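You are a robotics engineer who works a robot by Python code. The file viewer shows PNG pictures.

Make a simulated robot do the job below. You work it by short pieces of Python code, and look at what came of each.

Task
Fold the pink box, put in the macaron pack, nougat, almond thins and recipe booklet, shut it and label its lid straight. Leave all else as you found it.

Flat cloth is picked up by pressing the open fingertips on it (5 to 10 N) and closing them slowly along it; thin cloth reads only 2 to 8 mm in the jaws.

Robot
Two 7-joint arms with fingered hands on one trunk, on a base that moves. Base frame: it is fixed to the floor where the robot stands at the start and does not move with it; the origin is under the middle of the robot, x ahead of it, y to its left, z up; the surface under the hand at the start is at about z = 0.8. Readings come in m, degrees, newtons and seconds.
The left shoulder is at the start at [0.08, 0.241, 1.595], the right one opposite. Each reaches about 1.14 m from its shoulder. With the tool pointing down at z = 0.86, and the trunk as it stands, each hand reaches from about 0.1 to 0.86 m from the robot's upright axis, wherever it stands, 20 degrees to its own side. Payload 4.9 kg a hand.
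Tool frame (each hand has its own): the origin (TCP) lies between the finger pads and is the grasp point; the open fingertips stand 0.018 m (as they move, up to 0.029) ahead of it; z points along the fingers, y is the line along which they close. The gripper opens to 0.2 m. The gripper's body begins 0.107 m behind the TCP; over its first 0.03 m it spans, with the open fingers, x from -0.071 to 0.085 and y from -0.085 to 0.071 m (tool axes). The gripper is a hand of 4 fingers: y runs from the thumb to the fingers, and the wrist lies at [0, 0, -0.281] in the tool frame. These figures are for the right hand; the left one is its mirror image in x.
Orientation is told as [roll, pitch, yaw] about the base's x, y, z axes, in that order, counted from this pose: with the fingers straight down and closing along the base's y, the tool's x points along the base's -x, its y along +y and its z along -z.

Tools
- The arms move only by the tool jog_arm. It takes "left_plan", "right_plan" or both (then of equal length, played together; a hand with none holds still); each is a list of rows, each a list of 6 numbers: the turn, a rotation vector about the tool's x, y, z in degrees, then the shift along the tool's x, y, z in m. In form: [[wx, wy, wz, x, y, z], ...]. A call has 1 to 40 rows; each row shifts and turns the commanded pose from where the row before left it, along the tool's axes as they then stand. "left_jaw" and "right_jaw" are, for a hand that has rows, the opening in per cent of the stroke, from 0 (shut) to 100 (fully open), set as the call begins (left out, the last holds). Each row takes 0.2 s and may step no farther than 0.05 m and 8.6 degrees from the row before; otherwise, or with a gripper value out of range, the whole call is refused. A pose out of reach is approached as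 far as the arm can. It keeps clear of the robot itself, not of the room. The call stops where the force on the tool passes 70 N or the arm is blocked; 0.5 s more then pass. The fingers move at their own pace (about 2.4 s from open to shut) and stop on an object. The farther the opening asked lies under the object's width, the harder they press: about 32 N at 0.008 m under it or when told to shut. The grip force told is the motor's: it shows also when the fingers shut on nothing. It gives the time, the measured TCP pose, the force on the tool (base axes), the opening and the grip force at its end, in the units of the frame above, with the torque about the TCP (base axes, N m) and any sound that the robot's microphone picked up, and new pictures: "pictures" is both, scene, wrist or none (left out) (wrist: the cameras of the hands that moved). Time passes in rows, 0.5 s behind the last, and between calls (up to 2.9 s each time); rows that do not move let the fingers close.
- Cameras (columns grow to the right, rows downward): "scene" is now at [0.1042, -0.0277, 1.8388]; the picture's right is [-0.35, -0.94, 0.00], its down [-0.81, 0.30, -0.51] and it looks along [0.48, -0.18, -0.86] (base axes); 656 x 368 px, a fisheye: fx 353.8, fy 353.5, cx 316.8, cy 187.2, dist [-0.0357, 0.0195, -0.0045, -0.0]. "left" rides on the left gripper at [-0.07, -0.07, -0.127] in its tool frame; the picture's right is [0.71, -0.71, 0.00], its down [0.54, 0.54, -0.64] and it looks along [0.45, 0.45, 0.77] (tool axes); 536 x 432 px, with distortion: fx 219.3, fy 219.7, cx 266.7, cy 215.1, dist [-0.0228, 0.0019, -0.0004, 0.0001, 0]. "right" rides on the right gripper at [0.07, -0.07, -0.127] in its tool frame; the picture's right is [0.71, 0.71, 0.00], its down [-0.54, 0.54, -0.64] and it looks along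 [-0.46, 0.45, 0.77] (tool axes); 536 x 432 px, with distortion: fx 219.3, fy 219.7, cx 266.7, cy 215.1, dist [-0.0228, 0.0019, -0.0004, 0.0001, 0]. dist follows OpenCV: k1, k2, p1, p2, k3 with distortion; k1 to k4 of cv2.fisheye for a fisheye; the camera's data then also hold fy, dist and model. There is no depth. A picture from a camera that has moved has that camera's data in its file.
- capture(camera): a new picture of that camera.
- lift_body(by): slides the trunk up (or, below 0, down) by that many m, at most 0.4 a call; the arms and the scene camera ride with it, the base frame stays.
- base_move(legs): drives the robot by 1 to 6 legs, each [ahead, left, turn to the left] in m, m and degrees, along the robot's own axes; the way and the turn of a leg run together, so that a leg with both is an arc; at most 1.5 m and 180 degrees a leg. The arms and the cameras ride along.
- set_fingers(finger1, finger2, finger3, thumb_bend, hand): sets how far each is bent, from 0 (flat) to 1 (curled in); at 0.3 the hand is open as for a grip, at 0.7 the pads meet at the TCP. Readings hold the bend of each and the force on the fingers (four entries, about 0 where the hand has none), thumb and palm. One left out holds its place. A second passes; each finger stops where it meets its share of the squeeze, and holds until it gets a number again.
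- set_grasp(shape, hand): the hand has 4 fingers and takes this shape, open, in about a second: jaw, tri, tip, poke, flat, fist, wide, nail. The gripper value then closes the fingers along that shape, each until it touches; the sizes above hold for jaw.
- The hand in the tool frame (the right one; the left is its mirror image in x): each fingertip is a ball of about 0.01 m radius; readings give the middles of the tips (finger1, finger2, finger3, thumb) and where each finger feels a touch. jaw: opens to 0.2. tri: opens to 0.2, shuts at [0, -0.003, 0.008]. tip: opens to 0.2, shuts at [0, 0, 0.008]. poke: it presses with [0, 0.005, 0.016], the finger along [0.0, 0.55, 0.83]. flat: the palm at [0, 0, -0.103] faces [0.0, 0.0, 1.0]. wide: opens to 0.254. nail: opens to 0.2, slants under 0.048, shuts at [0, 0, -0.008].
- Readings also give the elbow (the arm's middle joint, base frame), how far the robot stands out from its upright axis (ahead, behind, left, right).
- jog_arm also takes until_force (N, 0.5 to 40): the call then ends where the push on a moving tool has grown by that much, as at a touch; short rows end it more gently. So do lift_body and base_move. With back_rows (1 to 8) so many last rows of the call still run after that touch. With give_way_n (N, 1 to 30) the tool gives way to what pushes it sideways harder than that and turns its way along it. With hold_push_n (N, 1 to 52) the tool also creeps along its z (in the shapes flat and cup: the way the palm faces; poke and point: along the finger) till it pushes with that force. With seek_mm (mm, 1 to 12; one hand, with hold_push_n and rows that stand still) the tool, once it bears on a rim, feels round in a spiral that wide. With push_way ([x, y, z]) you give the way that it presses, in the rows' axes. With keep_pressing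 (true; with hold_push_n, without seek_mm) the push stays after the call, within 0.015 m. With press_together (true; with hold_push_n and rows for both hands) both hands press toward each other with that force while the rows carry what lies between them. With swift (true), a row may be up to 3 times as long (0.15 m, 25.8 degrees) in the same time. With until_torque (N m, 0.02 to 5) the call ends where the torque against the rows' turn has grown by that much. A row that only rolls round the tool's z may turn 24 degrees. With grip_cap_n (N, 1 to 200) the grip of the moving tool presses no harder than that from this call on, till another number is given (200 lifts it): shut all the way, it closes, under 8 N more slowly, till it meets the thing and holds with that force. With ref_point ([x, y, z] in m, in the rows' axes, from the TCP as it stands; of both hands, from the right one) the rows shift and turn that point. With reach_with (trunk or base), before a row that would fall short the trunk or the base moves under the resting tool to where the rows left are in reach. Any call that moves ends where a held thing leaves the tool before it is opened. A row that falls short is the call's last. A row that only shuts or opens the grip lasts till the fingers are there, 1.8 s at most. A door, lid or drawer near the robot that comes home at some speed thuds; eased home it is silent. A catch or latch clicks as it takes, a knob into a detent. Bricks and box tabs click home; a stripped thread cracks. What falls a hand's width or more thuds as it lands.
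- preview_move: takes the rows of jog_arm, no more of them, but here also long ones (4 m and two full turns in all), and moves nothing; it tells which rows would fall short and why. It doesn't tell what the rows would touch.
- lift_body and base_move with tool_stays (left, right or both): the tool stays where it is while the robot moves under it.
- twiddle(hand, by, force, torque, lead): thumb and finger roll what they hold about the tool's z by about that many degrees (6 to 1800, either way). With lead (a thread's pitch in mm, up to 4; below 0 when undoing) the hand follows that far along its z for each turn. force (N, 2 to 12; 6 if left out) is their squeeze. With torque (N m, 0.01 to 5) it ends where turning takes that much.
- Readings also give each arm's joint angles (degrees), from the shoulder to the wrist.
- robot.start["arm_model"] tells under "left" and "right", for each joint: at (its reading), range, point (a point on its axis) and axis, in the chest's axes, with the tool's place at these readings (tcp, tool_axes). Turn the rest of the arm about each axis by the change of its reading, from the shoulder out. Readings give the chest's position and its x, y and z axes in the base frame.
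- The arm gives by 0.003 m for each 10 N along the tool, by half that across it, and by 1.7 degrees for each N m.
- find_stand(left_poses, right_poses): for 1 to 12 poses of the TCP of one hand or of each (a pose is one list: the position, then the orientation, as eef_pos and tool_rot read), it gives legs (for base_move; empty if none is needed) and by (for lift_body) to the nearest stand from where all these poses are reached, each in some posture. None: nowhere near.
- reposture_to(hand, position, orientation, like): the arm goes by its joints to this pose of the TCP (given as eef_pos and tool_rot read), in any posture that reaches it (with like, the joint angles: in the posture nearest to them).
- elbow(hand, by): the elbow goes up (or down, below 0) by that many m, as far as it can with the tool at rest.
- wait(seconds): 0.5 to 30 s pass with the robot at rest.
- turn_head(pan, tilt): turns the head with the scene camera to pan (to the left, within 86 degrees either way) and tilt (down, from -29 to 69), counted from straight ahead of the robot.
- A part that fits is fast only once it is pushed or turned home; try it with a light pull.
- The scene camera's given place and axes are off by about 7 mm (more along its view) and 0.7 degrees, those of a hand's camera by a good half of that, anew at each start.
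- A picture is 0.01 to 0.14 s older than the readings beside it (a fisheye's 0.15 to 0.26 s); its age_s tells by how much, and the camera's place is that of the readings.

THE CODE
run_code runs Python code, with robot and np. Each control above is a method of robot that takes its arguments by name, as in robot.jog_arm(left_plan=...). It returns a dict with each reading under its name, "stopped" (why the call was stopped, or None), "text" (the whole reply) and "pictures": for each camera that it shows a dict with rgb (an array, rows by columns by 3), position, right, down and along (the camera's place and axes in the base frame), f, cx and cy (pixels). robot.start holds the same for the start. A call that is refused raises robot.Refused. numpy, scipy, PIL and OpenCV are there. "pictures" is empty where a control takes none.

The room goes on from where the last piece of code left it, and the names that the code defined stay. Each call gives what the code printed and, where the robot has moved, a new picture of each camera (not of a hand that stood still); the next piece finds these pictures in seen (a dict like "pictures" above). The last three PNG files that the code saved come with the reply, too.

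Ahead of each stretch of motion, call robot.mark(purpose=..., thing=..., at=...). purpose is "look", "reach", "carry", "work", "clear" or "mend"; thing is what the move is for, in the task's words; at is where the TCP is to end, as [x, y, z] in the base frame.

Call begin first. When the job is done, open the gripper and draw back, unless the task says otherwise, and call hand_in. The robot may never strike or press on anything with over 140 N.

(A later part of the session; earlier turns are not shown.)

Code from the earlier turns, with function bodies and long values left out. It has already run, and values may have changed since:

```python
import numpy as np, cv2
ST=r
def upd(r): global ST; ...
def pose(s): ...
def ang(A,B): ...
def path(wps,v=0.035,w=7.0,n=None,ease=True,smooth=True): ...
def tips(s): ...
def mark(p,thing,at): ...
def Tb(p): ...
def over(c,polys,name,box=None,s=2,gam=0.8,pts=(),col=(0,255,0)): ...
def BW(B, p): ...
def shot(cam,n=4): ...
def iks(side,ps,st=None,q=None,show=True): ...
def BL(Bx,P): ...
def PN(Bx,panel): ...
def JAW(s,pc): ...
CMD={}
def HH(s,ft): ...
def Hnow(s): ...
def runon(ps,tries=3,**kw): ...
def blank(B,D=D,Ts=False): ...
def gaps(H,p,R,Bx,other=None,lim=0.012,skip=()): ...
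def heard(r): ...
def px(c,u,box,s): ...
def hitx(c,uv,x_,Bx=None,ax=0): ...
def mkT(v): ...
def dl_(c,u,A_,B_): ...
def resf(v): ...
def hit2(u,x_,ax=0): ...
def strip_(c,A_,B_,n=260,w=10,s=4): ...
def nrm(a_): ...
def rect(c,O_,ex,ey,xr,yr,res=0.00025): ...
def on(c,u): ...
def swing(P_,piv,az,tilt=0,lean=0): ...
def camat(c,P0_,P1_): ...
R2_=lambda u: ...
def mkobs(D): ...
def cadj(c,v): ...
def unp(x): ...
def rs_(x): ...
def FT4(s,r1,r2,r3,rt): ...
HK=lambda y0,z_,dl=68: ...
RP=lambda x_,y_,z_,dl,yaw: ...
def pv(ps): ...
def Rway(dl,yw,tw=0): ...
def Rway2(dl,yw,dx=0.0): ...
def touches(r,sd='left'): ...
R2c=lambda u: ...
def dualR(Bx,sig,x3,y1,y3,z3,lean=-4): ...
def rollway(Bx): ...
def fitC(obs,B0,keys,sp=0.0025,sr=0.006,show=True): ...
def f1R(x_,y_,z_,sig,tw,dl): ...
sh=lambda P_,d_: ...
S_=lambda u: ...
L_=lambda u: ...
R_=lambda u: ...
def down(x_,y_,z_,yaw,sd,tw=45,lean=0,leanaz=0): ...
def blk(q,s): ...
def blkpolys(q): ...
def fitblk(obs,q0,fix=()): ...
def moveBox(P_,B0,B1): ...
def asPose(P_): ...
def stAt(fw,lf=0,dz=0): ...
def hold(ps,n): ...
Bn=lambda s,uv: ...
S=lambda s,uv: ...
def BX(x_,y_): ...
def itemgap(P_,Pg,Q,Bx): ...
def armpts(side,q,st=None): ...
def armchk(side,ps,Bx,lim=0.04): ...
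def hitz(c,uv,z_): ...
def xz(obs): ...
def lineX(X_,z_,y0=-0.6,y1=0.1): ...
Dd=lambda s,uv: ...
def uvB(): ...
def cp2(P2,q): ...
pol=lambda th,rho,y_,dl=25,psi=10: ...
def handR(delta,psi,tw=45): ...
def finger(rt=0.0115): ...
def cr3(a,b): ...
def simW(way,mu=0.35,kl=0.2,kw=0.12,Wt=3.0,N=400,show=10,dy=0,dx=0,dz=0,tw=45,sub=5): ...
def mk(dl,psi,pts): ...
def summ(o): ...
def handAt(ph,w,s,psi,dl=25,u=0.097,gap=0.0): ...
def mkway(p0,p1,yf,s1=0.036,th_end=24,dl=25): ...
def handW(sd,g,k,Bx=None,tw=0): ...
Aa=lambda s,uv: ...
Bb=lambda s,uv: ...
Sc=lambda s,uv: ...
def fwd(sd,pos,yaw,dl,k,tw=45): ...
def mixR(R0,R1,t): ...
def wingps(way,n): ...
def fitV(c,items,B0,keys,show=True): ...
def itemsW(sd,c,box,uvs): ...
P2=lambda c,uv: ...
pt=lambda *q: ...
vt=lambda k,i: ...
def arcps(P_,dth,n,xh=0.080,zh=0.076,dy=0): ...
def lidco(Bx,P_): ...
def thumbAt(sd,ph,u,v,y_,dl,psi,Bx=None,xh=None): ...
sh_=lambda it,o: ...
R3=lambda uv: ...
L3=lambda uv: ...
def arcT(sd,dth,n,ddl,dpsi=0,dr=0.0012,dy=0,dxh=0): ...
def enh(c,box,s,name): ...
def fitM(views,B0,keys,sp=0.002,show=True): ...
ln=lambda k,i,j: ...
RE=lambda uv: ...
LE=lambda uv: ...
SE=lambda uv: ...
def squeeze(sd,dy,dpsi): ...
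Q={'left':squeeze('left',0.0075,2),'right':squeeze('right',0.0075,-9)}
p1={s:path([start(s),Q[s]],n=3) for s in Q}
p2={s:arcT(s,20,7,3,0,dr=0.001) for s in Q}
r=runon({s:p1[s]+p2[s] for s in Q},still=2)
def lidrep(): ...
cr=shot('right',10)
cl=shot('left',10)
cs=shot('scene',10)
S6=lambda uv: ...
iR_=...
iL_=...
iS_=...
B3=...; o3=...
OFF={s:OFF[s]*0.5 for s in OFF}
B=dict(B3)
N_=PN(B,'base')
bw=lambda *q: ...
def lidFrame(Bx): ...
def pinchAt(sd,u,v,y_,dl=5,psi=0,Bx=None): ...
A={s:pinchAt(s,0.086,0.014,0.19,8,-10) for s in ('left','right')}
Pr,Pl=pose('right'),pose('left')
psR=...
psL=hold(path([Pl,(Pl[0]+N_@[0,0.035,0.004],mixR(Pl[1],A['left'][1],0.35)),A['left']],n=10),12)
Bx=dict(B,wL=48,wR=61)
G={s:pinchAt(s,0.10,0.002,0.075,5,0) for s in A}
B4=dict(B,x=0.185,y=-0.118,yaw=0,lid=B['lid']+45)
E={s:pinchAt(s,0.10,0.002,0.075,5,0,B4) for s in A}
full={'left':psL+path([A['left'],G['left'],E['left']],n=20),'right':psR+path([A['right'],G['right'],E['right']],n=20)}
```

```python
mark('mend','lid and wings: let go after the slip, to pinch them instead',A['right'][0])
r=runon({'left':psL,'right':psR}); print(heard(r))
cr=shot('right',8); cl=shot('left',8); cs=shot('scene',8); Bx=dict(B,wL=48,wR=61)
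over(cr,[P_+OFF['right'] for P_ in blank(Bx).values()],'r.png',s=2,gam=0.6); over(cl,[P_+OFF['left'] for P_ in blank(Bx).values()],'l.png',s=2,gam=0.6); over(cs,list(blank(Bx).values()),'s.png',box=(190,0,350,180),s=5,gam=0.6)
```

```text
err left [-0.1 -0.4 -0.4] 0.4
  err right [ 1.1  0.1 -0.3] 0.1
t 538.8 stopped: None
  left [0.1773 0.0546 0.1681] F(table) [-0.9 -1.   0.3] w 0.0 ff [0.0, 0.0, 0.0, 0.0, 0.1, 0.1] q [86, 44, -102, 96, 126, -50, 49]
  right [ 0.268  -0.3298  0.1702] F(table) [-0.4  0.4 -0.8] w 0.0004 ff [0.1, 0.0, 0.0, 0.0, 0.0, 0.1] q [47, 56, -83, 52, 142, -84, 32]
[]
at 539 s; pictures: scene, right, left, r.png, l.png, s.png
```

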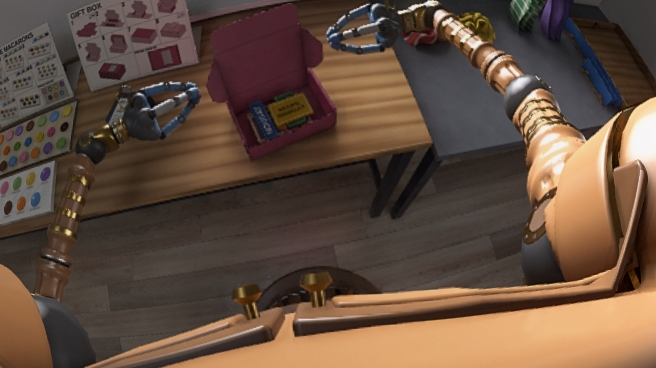

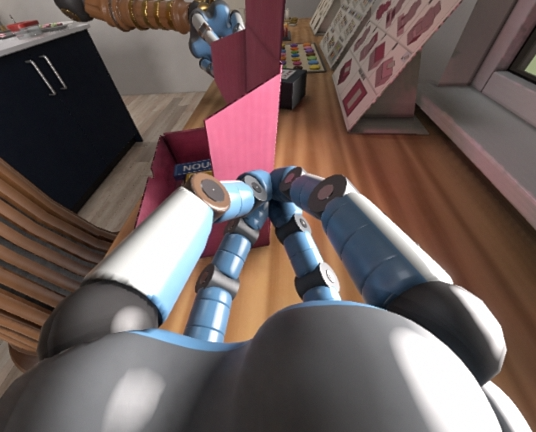

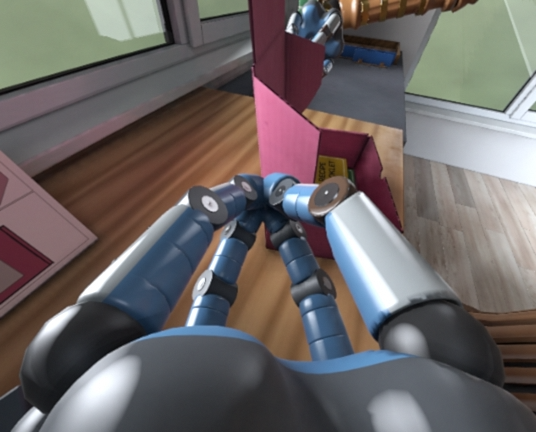

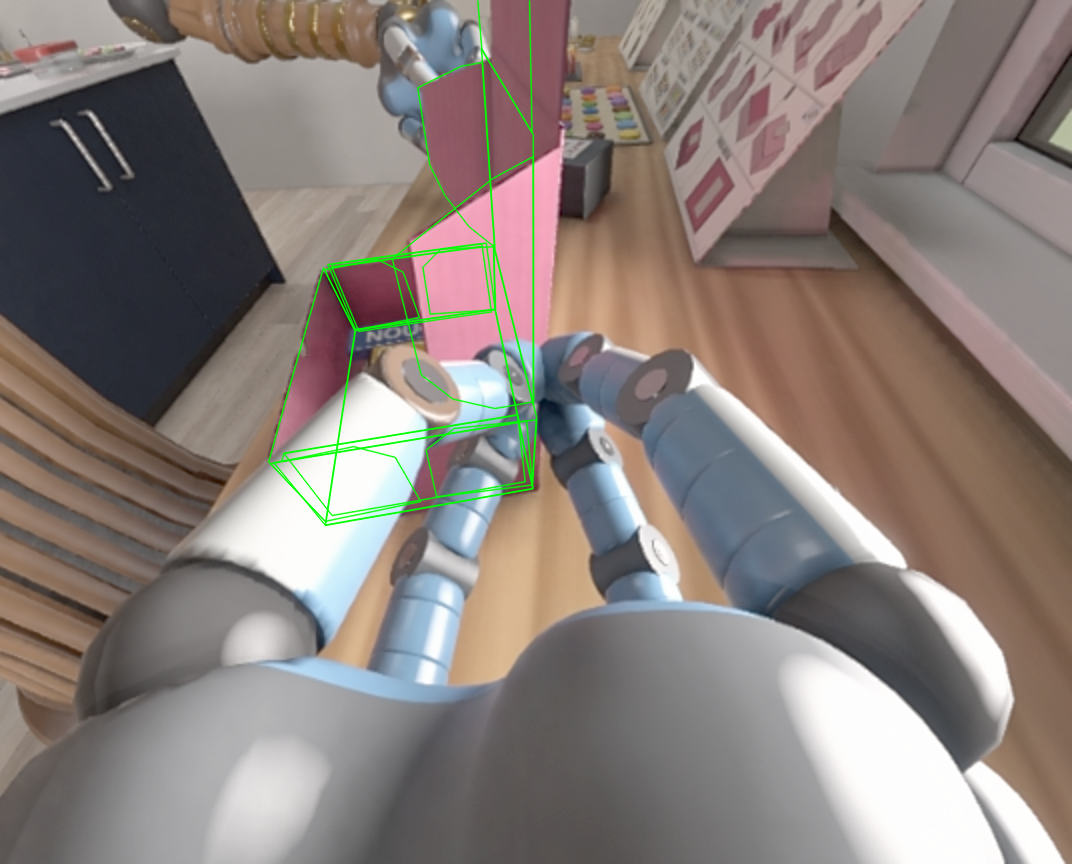

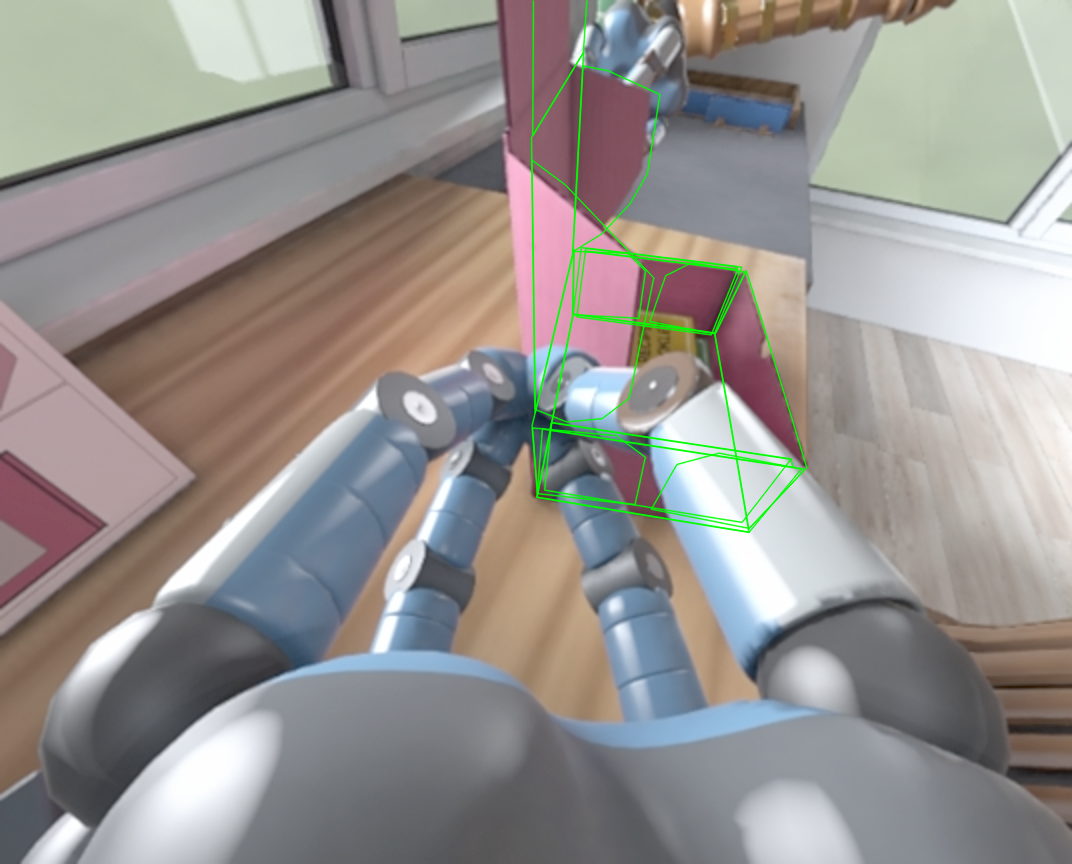

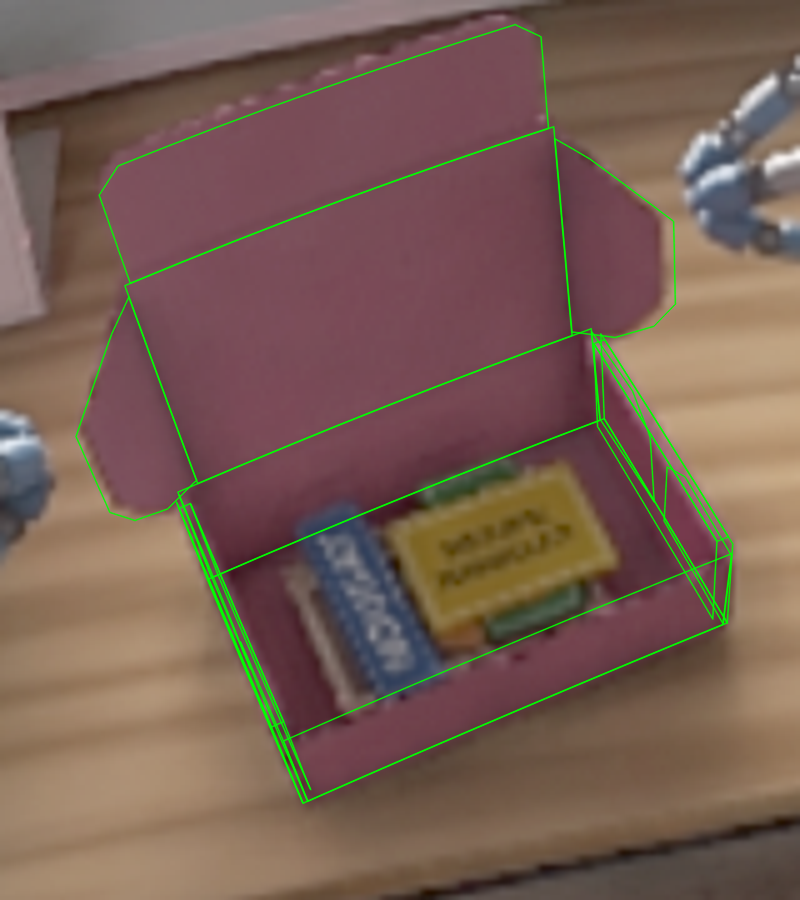

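```python
S5=lambda uv:px(cs,uv,(190,0),5)
iR_=[(vt('wR',4),P2(cr,(411,243))),(vt('wR',6),P2(cr,(558,151))),(vt('lid',1),P2(cr,(562,126))),(vt('wL',4),P2(cr,(418,88))),(vt('F',2),P2(cr,(325,267))),(pt(0.0788,-0.1252,-0.001),P2(cr,(537,490))),(vt('F',1),P2(cr,(270,460)))]
iL_=[(vt('wL',4),P2(cl,(641,263))),(vt('wL',6),P2(cl,(507,151))),(vt('lid',2),P2(cl,(505,134))),(vt('wR',4),P2(cl,(650,92))),(vt('F',1),P2(cl,(744,268))),(pt(0.0788,0.1252,-0.001),P2(cl,(533,495))),(vt('F',2),P2(cl,(806,466)))]
iS_=[(vt('F',3),S5((306,802))),(vt('F',0),S5((728,627))),(vt('wL',4),S5((80,425))),(vt('wR',4),S5((662,222)))]
B3,o3=fitM([(cr,sh_(iR_,OFF['right'])),(cl,sh_(iL_,OFF['left'])),(cs,iS_)],dict(B,lid=-1,wL=50,wR=65),['x','y','yaw','F','lid','wL','wR'],sp=0.002)
OFF={'right':OFF['right']+o3[0],'left':OFF['left']+o3[1]}; B=dict(B3); N_=PN(B,'base'); print({s:(N_.T@OFF[s]*1000).round(1) for s in OFF})
for s in ('left','right'): print(s,lidco(B,tips(s)-OFF[s]))
print(lidco(B,blank(B)['wL'])[0],lidco(B,blank(B)['wR'])[0])
```

```text
{'x': 0.1519, 'y': -0.1545, 'yaw': 13.4, 'F': 84.7, 'lid': -0.2, 'wL': 52.9, 'wR': 64.3} cam off [[1.0, -0.4, 1.3], [0.9, -0.0, 0.8], [-2.3, 0.4, -1.0]]
[-0.1 -0.3  0.1  0.1 -1.1  1.6  2.3 -2.6 -0.7 -0.2  0.7 -0.7  0.   0.5
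  0.5 -0.2  0.6 -0.  -1.   0.3  2.6  0.4 -0.2  0.3 -1.5  0.   0.4 -0.6
  1.1 -0.5 -0.2  0.4 -0.   0.4  0.3 -0.2 -1.3 -0.7  0.5  0.6 -0.1 -1.4
 -1.1  0.2 -0.5]
{'right': array([1.3, 0.2, 3.8]), 'left': array([1.8, 0. , 1.4])}
left (array([[0.0882, 0.015 , 0.1892],
       [0.0752, 0.0121, 0.1896],
       [0.0773, 0.0249, 0.1887],
       [0.0898, 0.0274, 0.1879]]), 95.4)
right (array([[ 0.0879,  0.0131, -0.1894],
       [ 0.0762,  0.0143, -0.1893],
       [ 0.0763,  0.0271, -0.1889],
       [ 0.0883,  0.0266, -0.1886]]), 95.4)
[[ 0.003  -0.      0.1098]
 [ 0.016   0.0239  0.1279]
 [ 0.04    0.0447  0.1436]
 [ 0.065   0.0558  0.152 ]
 [ 0.124   0.0558  0.152 ]
 [ 0.142   0.0168  0.1225]
 [ 0.146   0.      0.1098]] [[ 0.003   0.     -0.1098]
 [ 0.016   0.027  -0.1228]
 [ 0.04    0.0505 -0.1341]
 [ 0.065   0.0631 -0.1401]
 [ 0.124   0.0631 -0.1401]
 [ 0.142   0.0189 -0.1189]
 [ 0.146   0.     -0.1098]]
at 539 s; pictures: none, as the robot has not moved
```

```python
CMD.clear()
SW=[(0.082,0.002,0.183),(0.082,-0.005,0.166),(0.082,0.0,0.150),(0.082,0.008,0.141),(0.082,0.015,0.125),(0.083,0.018,0.106),(0.085,0.019,0.08)]
ps={s:path([pose(s)]+[pinchAt(s,*g,8,-6) for g in SW[:2]],n=6)+path([pinchAt(s,*g,8,-6) for g in SW[1:]],n=9) for s in ('left','right')}
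for s in ps:
    H=HH(s,JAW(s,41))
    for i in (3,5,7,9,11,14):
        P_=ps[s][i]; print(s,i,lidco(B,np.array([P_[0]+P_[1]@t for t in np.array(JAW(s,41))])-OFF[s])[0].round(3).tolist(),gaps(H,P_[0]-OFF[s],P_[1],B,None,lim=0.012,skip=('wL','wR') if i>6 else ()))
print(pv(ps))
```

```text
left 3 [[0.118, -0.038, 0.178], [0.046, -0.036, 0.188], [0.046, 0.035, 0.18], [0.118, 0.034, 0.17]] {}
left 5 [[0.118, -0.041, 0.165], [0.046, -0.04, 0.175], [0.046, 0.031, 0.167], [0.118, 0.03, 0.157]] {'wL:th': 7}
left 7 [[0.118, -0.037, 0.15], [0.046, -0.036, 0.16], [0.046, 0.036, 0.152], [0.118, 0.035, 0.142]] {}
left 9 [[0.118, -0.023, 0.13], [0.046, -0.022, 0.14], [0.046, 0.049, 0.132], [0.118, 0.048, 0.122]] {}
left 11 [[0.119, -0.018, 0.106], [0.047, -0.017, 0.116], [0.047, 0.054, 0.109], [0.119, 0.053, 0.099]] {'lid:f1': 5, 'lid:f2': 6}
left 14 [[0.121, -0.017, 0.079], [0.049, -0.016, 0.089], [0.049, 0.055, 0.081], [0.121, 0.054, 0.071]] {'lid:f1': 4, 'lid:f2': 3}
right 3 [[0.118, -0.037, -0.178], [0.046, -0.036, -0.188], [0.046, 0.036, -0.18], [0.118, 0.034, -0.17]] {}
right 5 [[0.118, -0.041, -0.165], [0.046, -0.04, -0.175], [0.046, 0.031, -0.167], [0.118, 0.03, -0.157]] {}
right 7 [[0.118, -0.037, -0.15], [0.046, -0.036, -0.16], [0.046, 0.036, -0.152], [0.118, 0.035, -0.142]] {}
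right 9 [[0.118, -0.023, -0.13], [0.046, -0.022, -0.14], [0.046, 0.049, -0.132], [0.118, 0.048, -0.122]] {}
right 11 [[0.119, -0.018, -0.106], [0.047, -0.018, -0.116], [0.047, 0.054, -0.109], [0.119, 0.053, -0.099]] {'lid:f1': 6, 'lid:f2': 6}
right 14 [[0.121, -0.017, -0.079], [0.049, -0.016, -0.089], [0.049, 0.055, -0.081], [0.121, 0.054, -0.071]] {'lid:f1': 4, 'lid:f2': 3}
every row is in reach
at 539 s; pictures: scene
```

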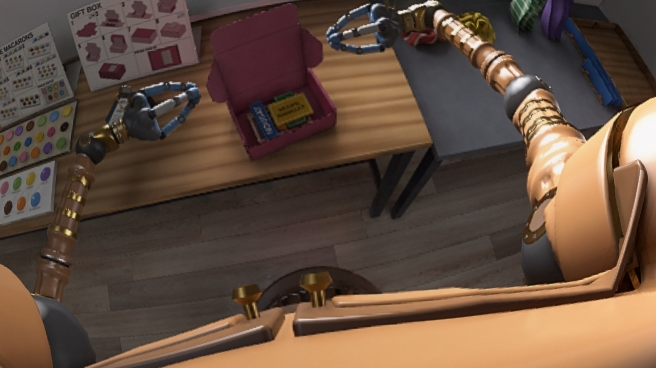

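```python
SW=[(0.083,0.003,0.183),(0.083,-0.005,0.166),(0.083,-0.002,0.150),(0.083,0.005,0.143),(0.083,0.011,0.129),(0.084,0.0135,0.113),(0.085,0.013,0.092)]
ps={s:path([pose(s)]+[pinchAt(s,*g,8,-6) for g in SW[:2]],n=5)+path([pinchAt(s,*g,8,-6) for g in SW[1:]],n=8) for s in ('left','right')}
mark('work','lid wings, folded over against the lid',ps['right'][-1][0])
r=runon(ps,left_jaw=35,right_jaw=35); print(heard(r))
for s in ('left','right'): print(s,lidco(B,tips(s)-OFF[s])[0].round(3).tolist())
cr=shot('right',6); cl=shot('left',6); cs=shot('scene',6); Bx=dict(B,wL=130,wR=130)
over(cr,[P_+OFF['right'] for P_ in blank(Bx).values()],'r.png',s=2,gam=0.6); over(cl,[P_+OFF['left'] for P_ in blank(Bx).values()],'l.png',s=2,gam=0.6); over(cs,[],'s.png',box=(190,0,350,180),s=5,gam=0.6)
```

```text
err left [ 2.4  0.5 -1.3] 0.2
  err right [ 1.7  0.6 -0.7] 0.2
t 541.8 stopped: None
  left [ 0.2107 -0.0379  0.1673] F(table) [-0.8  1.  -0.1] w 0.0695 ff [0.0, 0.1, 0.1, 0.1, 1.3, 0.0] q [72, 43, -98, 93, 124, -46, 54]
  right [ 0.2557 -0.2321  0.1703] F(table) [-0.  -2.3 -0.8] w 0.0707 ff [0.0, 0.1, 0.1, 0.1, 1.0, 0.0] q [41, 53, -80, 56, 136, -81, 39]
    left_touch : [None, None, None, [-0.006, -0.0501, 0.0206]]
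    right_touch : [None, None, None, [0.0055, -0.0492, 0.0207]]
[]
left [[0.116, -0.022, 0.092], [0.052, -0.021, 0.099], [0.053, 0.042, 0.093], [0.117, 0.043, 0.084]]
right [[0.115, -0.021, -0.091], [0.053, -0.02, -0.1], [0.053, 0.043, -0.093], [0.117, 0.043, -0.083]]
at 542 s; pictures: scene, right, left, r.png, l.png, s.png
```

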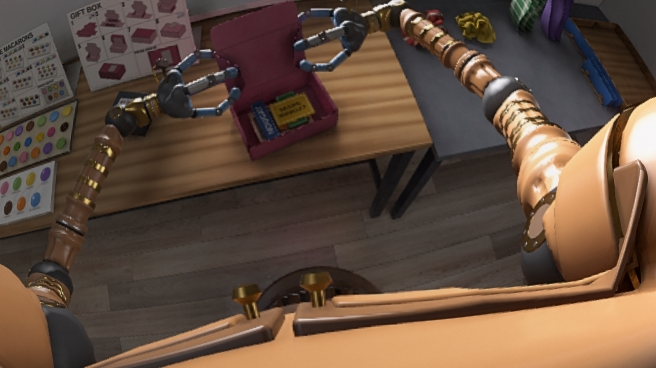

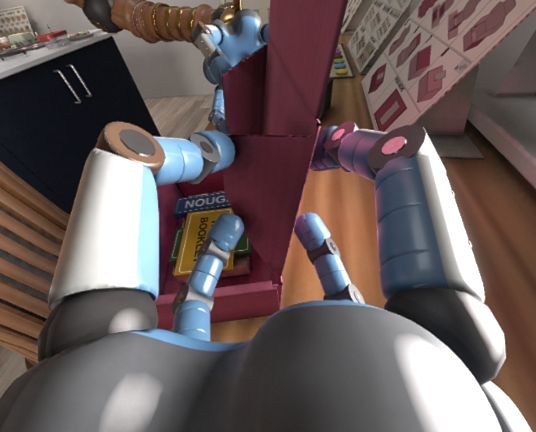

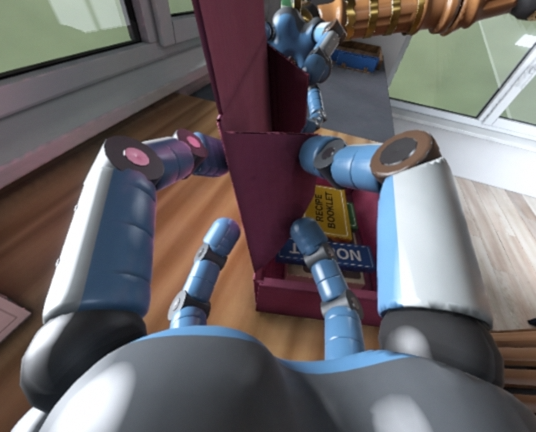

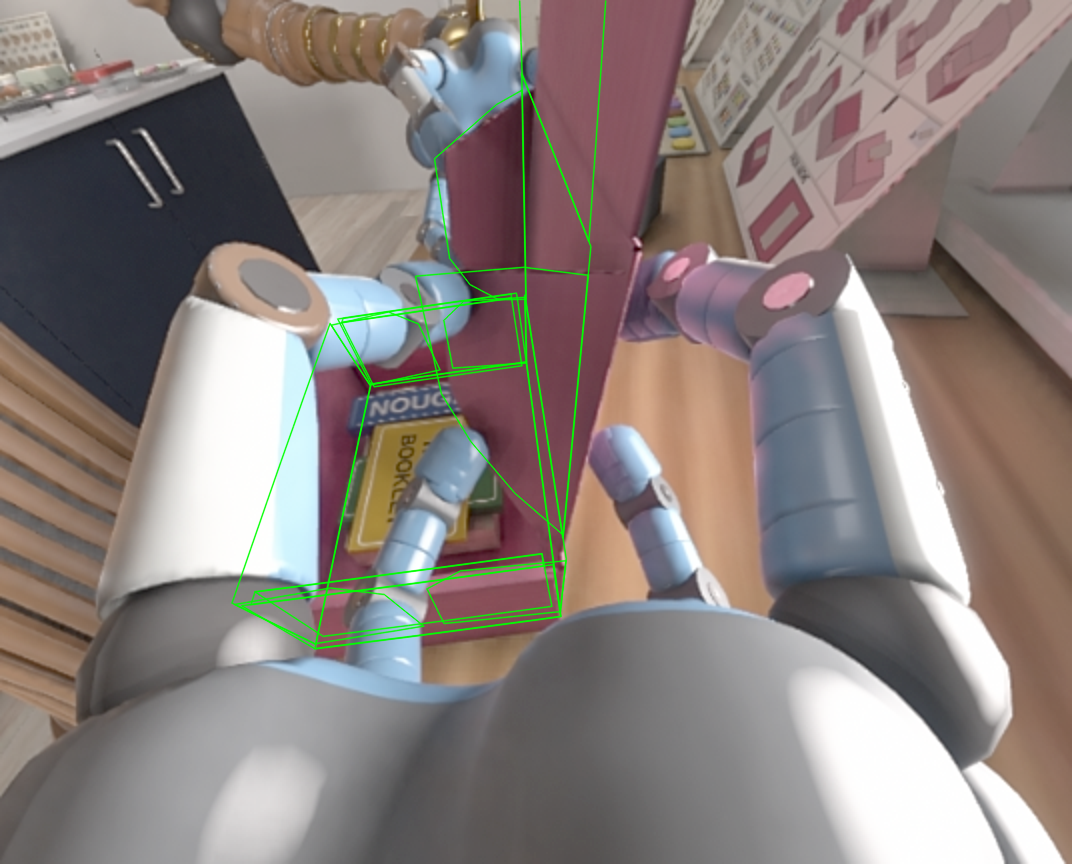

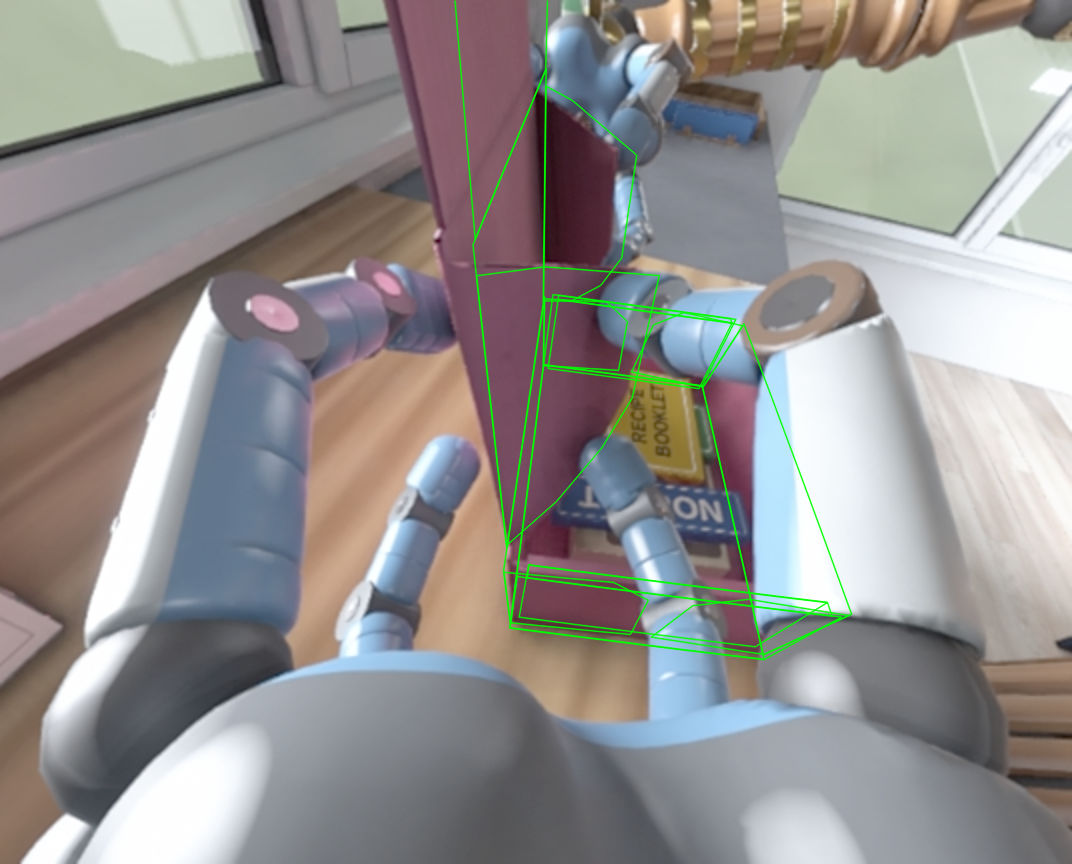

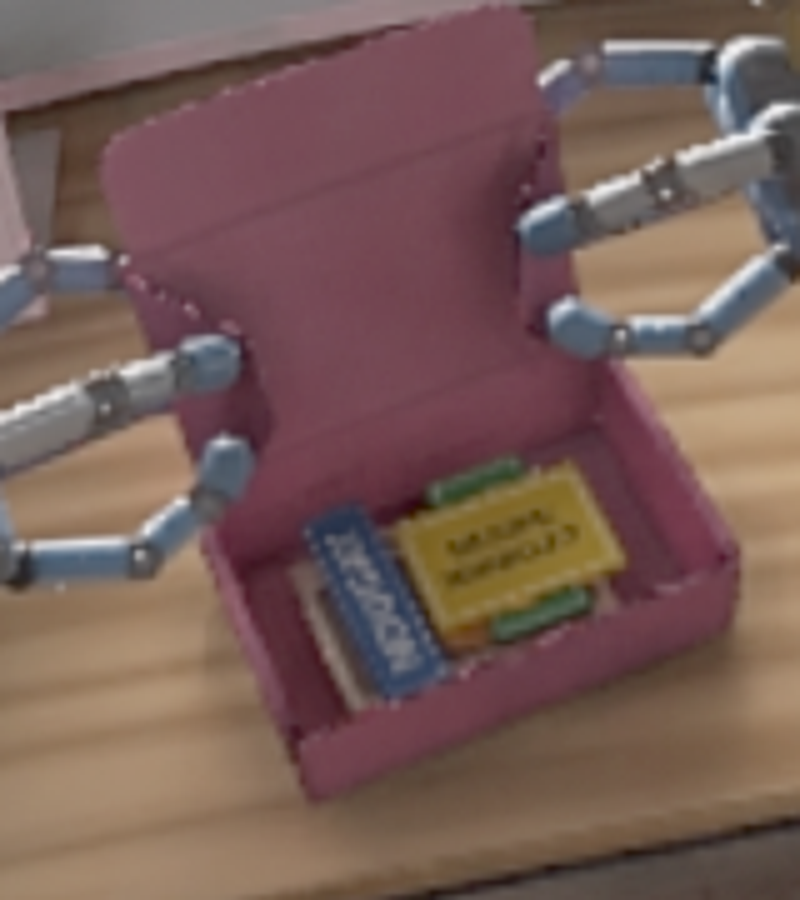

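```python
CMD.clear()
ps={s:hold(path([pose(s),pinchAt(s,0.09,0.005,0.091,7,-5),pinchAt(s,0.098,-0.001,0.083,5,-3)],n=7),9) for s in ('left','right')}
r=runon(ps,left_jaw=0,right_jaw=0,grip_cap_n=8); print(heard(r))
for s in ('left','right'): print(s,lidco(B,tips(s)-OFF[s])[0].round(3).tolist())
cr=shot('right',4); cl=shot('left',4); cs=shot('scene',4); Bx=dict(B,wL=178,wR=178)
over(cr,[P_+OFF['right'] for P_ in blank(Bx).values()],'r.png',s=2,gam=0.6); over(cl,[P_+OFF['left'] for P_ in blank(Bx).values()],'l.png',s=2,gam=0.6); over(cs,[],'s.png',box=(190,0,350,180),s=5,gam=0.6)
```

```text
err left [-2.   0.4  0.6] 0.2
  err right [-1.3 -1.3 -0.7] 0.3
t 544.9 stopped: None
  left [ 0.2235 -0.0431  0.1804] F(table) [-0.3  0.1 -0.6] w 0.0251 ff [1.1, 2.6, 0.0, 0.0, 0.0, 0.1] q [68, 43, -94, 89, 129, -49, 50]
  right [ 0.2658 -0.2217  0.1815] F(table) [ 0.2 -0.3 -1. ] w 0.0361 ff [0.0, 1.1, 0.0, 0.1, 1.5, 0.0] q [36, 53, -76, 50, 139, -86, 36]
    left_touch : [[-0.0254, -0.0064, 0.0055], [0.0047, 0.0231, 0.0046], None, None]
    right_touch : [None, [-0.0043, 0.0182, 0.0053], None, [0.0064, -0.0167, 0.0089]]
[]
left [[0.122, -0.021, 0.084], [0.078, -0.019, 0.088], [0.089, 0.01, 0.089], [0.105, 0.008, 0.085]]
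right [[0.119, -0.021, -0.086], [0.081, -0.018, -0.088], [0.082, 0.017, -0.086], [0.112, 0.016, -0.085]]
at 545 s; pictures: scene, right, left, r.png, l.png, s.png
```

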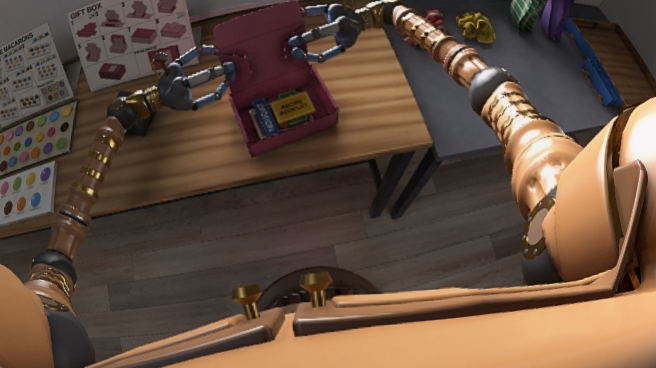

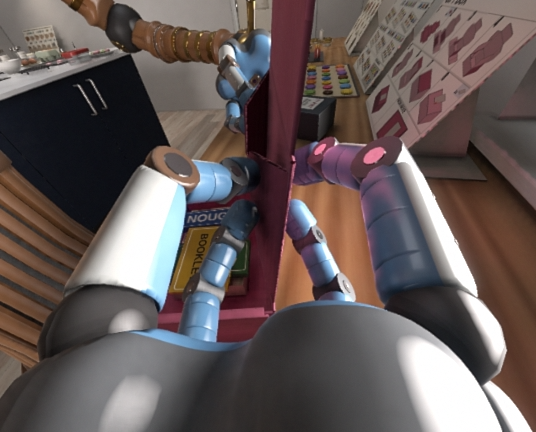

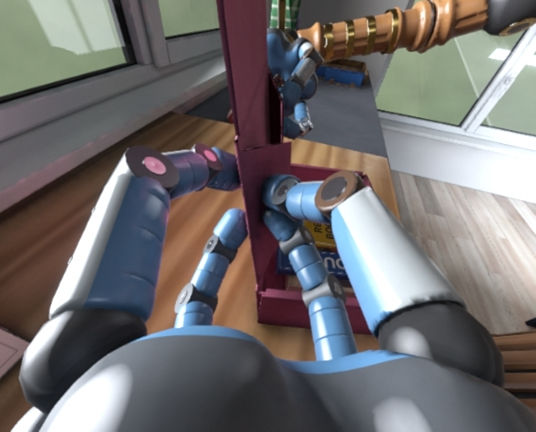

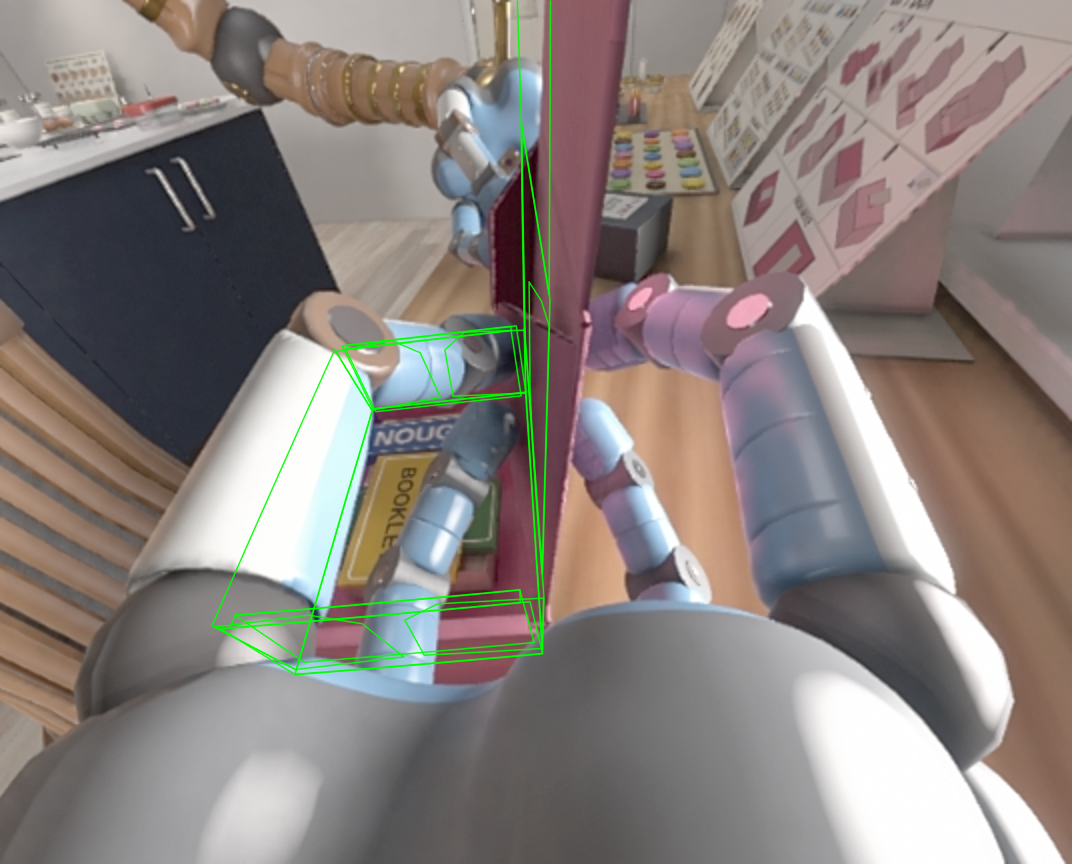

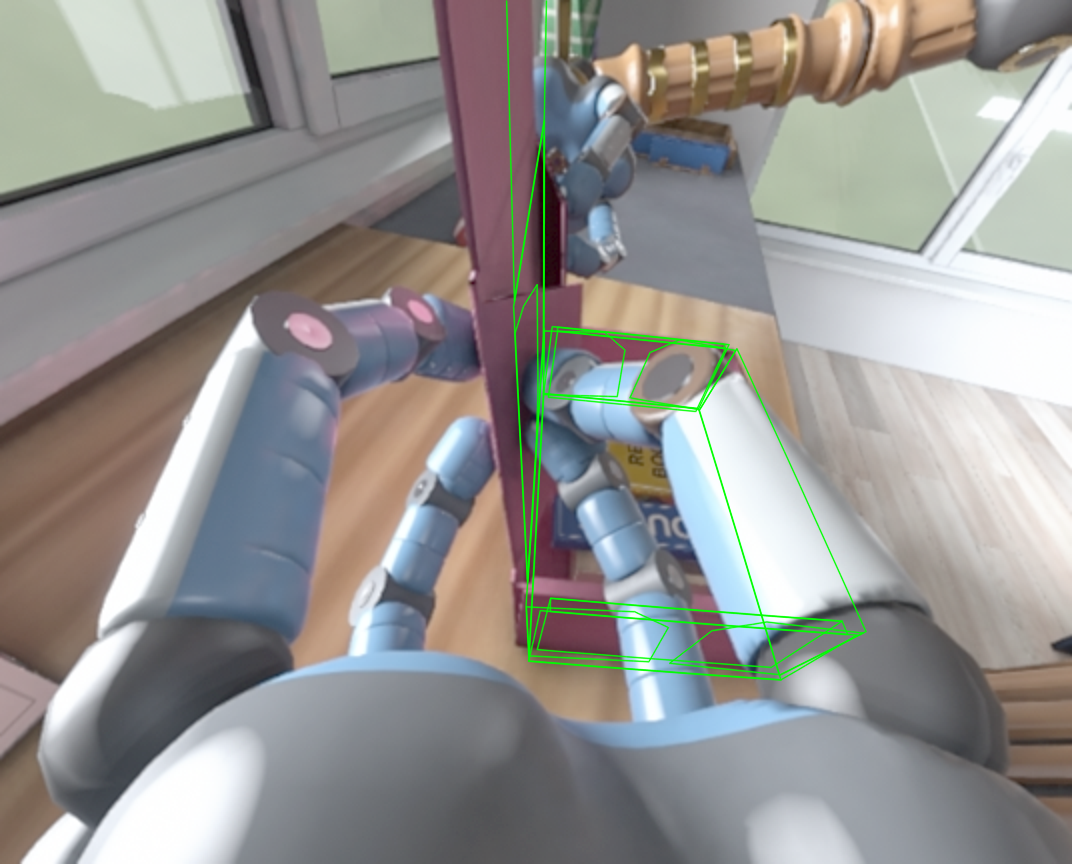

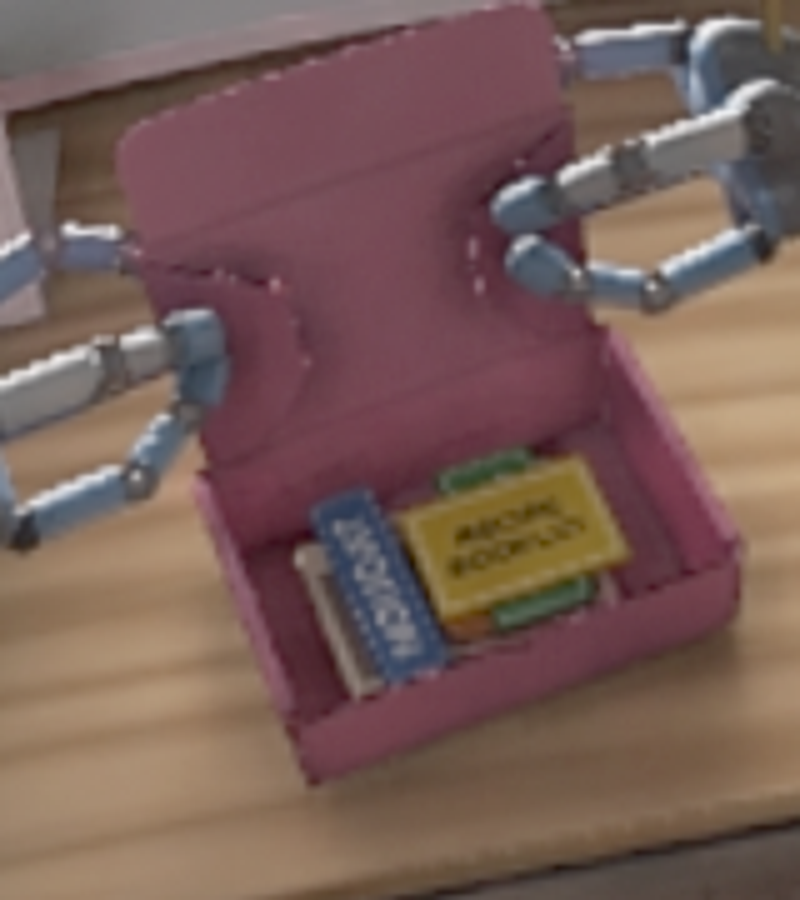

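```python
r=robot.wait(seconds=0.5); upd(r); print(r['text'])
for s in ('left','right'): print(s, pose(s)); print(tips(s))
cs=shot('scene'); cl=shot('left'); cr=shot('right')
print(list(blank(B).keys()))
from PIL import Image
enh(cs,(150,60,500,368),3,'s.png'); enh(cl,(0,0,536,432),2,'l.png'); enh(cr,(0,0,536,432),2,'r.png')
```

```text
t: 545.4
left_eef_pos: [0.6251, -0.0878, 0.9804]
left_tool_rot: [-83.0, -39.5, -0.3]
left_force: [0.7, 1.5, -1.4]
left_mean force: [0.54, 1.13, -1.68]
left_torque: [0.0, -0.01, -0.06]
left_grip_width: 0.0234
left_finger_force: 8.1
left_shape: jaw
left_bend: [0.63, 0.63, 0.7, 0.68]
left_finger forces: [1.0, 2.7, 0.0, 0.0, 0.0, 0.0]
left_fingertips: [[-0.0311, 0.0009, 0.0048], [0.0003, 0.0278, 0.0059], [0.0127, 0.0017, 0.0051], [0.0002, -0.0091, 0.006]]
left_touch: [[-0.025, -0.0064, 0.0049], [0.0056, 0.0225, 0.0047], -, -]
left_joint angles: [67.8, 42.9, -94.2, 89.0, 129.0, -49.3, 49.9]
left_elbow: [0.2543, 0.4137, 1.0689]
right_eef_pos: [0.6299, -0.2714, 0.9815]
right_tool_rot: [-83.4, 39.6, -177.0]
right_force: [0.1, -0.2, -0.6]
right_mean force: [-0.18, -1.33, -0.68]
right_torque: [0.0, -0.03, 0.03]
right_grip_width: 0.0347
right_finger_force: 3.4
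right_shape: jaw
right_bend: [0.62, 0.65, 0.66, 0.64]
right_finger forces: [0.1, 1.1, 0.0, 0.0, 1.5, 0.0]
right_fingertips: [[0.0311, -0.0003, 0.0062], [0.0013, 0.0243, 0.0066], [-0.023, -0.0007, 0.0068], [-0.0002, -0.0205, 0.0073]]
right_touch: [-, [-0.0057, 0.0178, 0.0052], -, [0.0061, -0.0153, 0.0094]]
right_joint angles: [36.0, 53.2, -76.4, 49.5, 139.2, -85.9, 36.0]
right_elbow: [0.2242, -0.5295, 1.1384]
trunk travel left (down, up): [-0.413, 0.427]
robot x, y, heading: [-0.0794, -0.0326, -11.9]
stands out: [0.847, 0.3, 0.597, 0.508]
chest position: [-0.0712, -0.0341, 1.3963]
chest axes: [[0.9785, -0.2063, -0.0048], [0.2063, 0.9785, -0.0003], [0.0047, -0.0007, 1.0]]
head pan, tilt: [-11.9, 68.8]
left (array([ 0.6251, -0.0878,  0.9804]), array([[-0.7716,  0.632 ,  0.0723],
       [ 0.004 ,  0.1186, -0.9929],
       [-0.6361, -0.7659, -0.094 ]]))
[[ 0.65   -0.0926  0.999 ]
 [ 0.6429 -0.0904  0.9584]
 [ 0.6167 -0.0926  0.9705]
 [ 0.6196 -0.0948  0.9867]]
right (array([ 0.6299, -0.2714,  0.9815]), array([[ 0.7695,  0.6383,  0.0212],
       [ 0.0403, -0.0816,  0.9958],
       [ 0.6374, -0.7654, -0.0886]]))
[[ 0.6538 -0.2639  1.001 ]
 [ 0.6466 -0.2668  0.9631]
 [ 0.6119 -0.2655  0.9668]
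 [ 0.6168 -0.2625  0.9964]]
['base', 'F', 'B', 'lid', 'tuck', 'eFL', 'eBL', 'oL', 'tL', 'iL', 'wL', 'eFR', 'eBR', 'oR', 'tR', 'iR', 'wR']
at 546 s; pictures: scene, left, s.png, l.png, r.png
```

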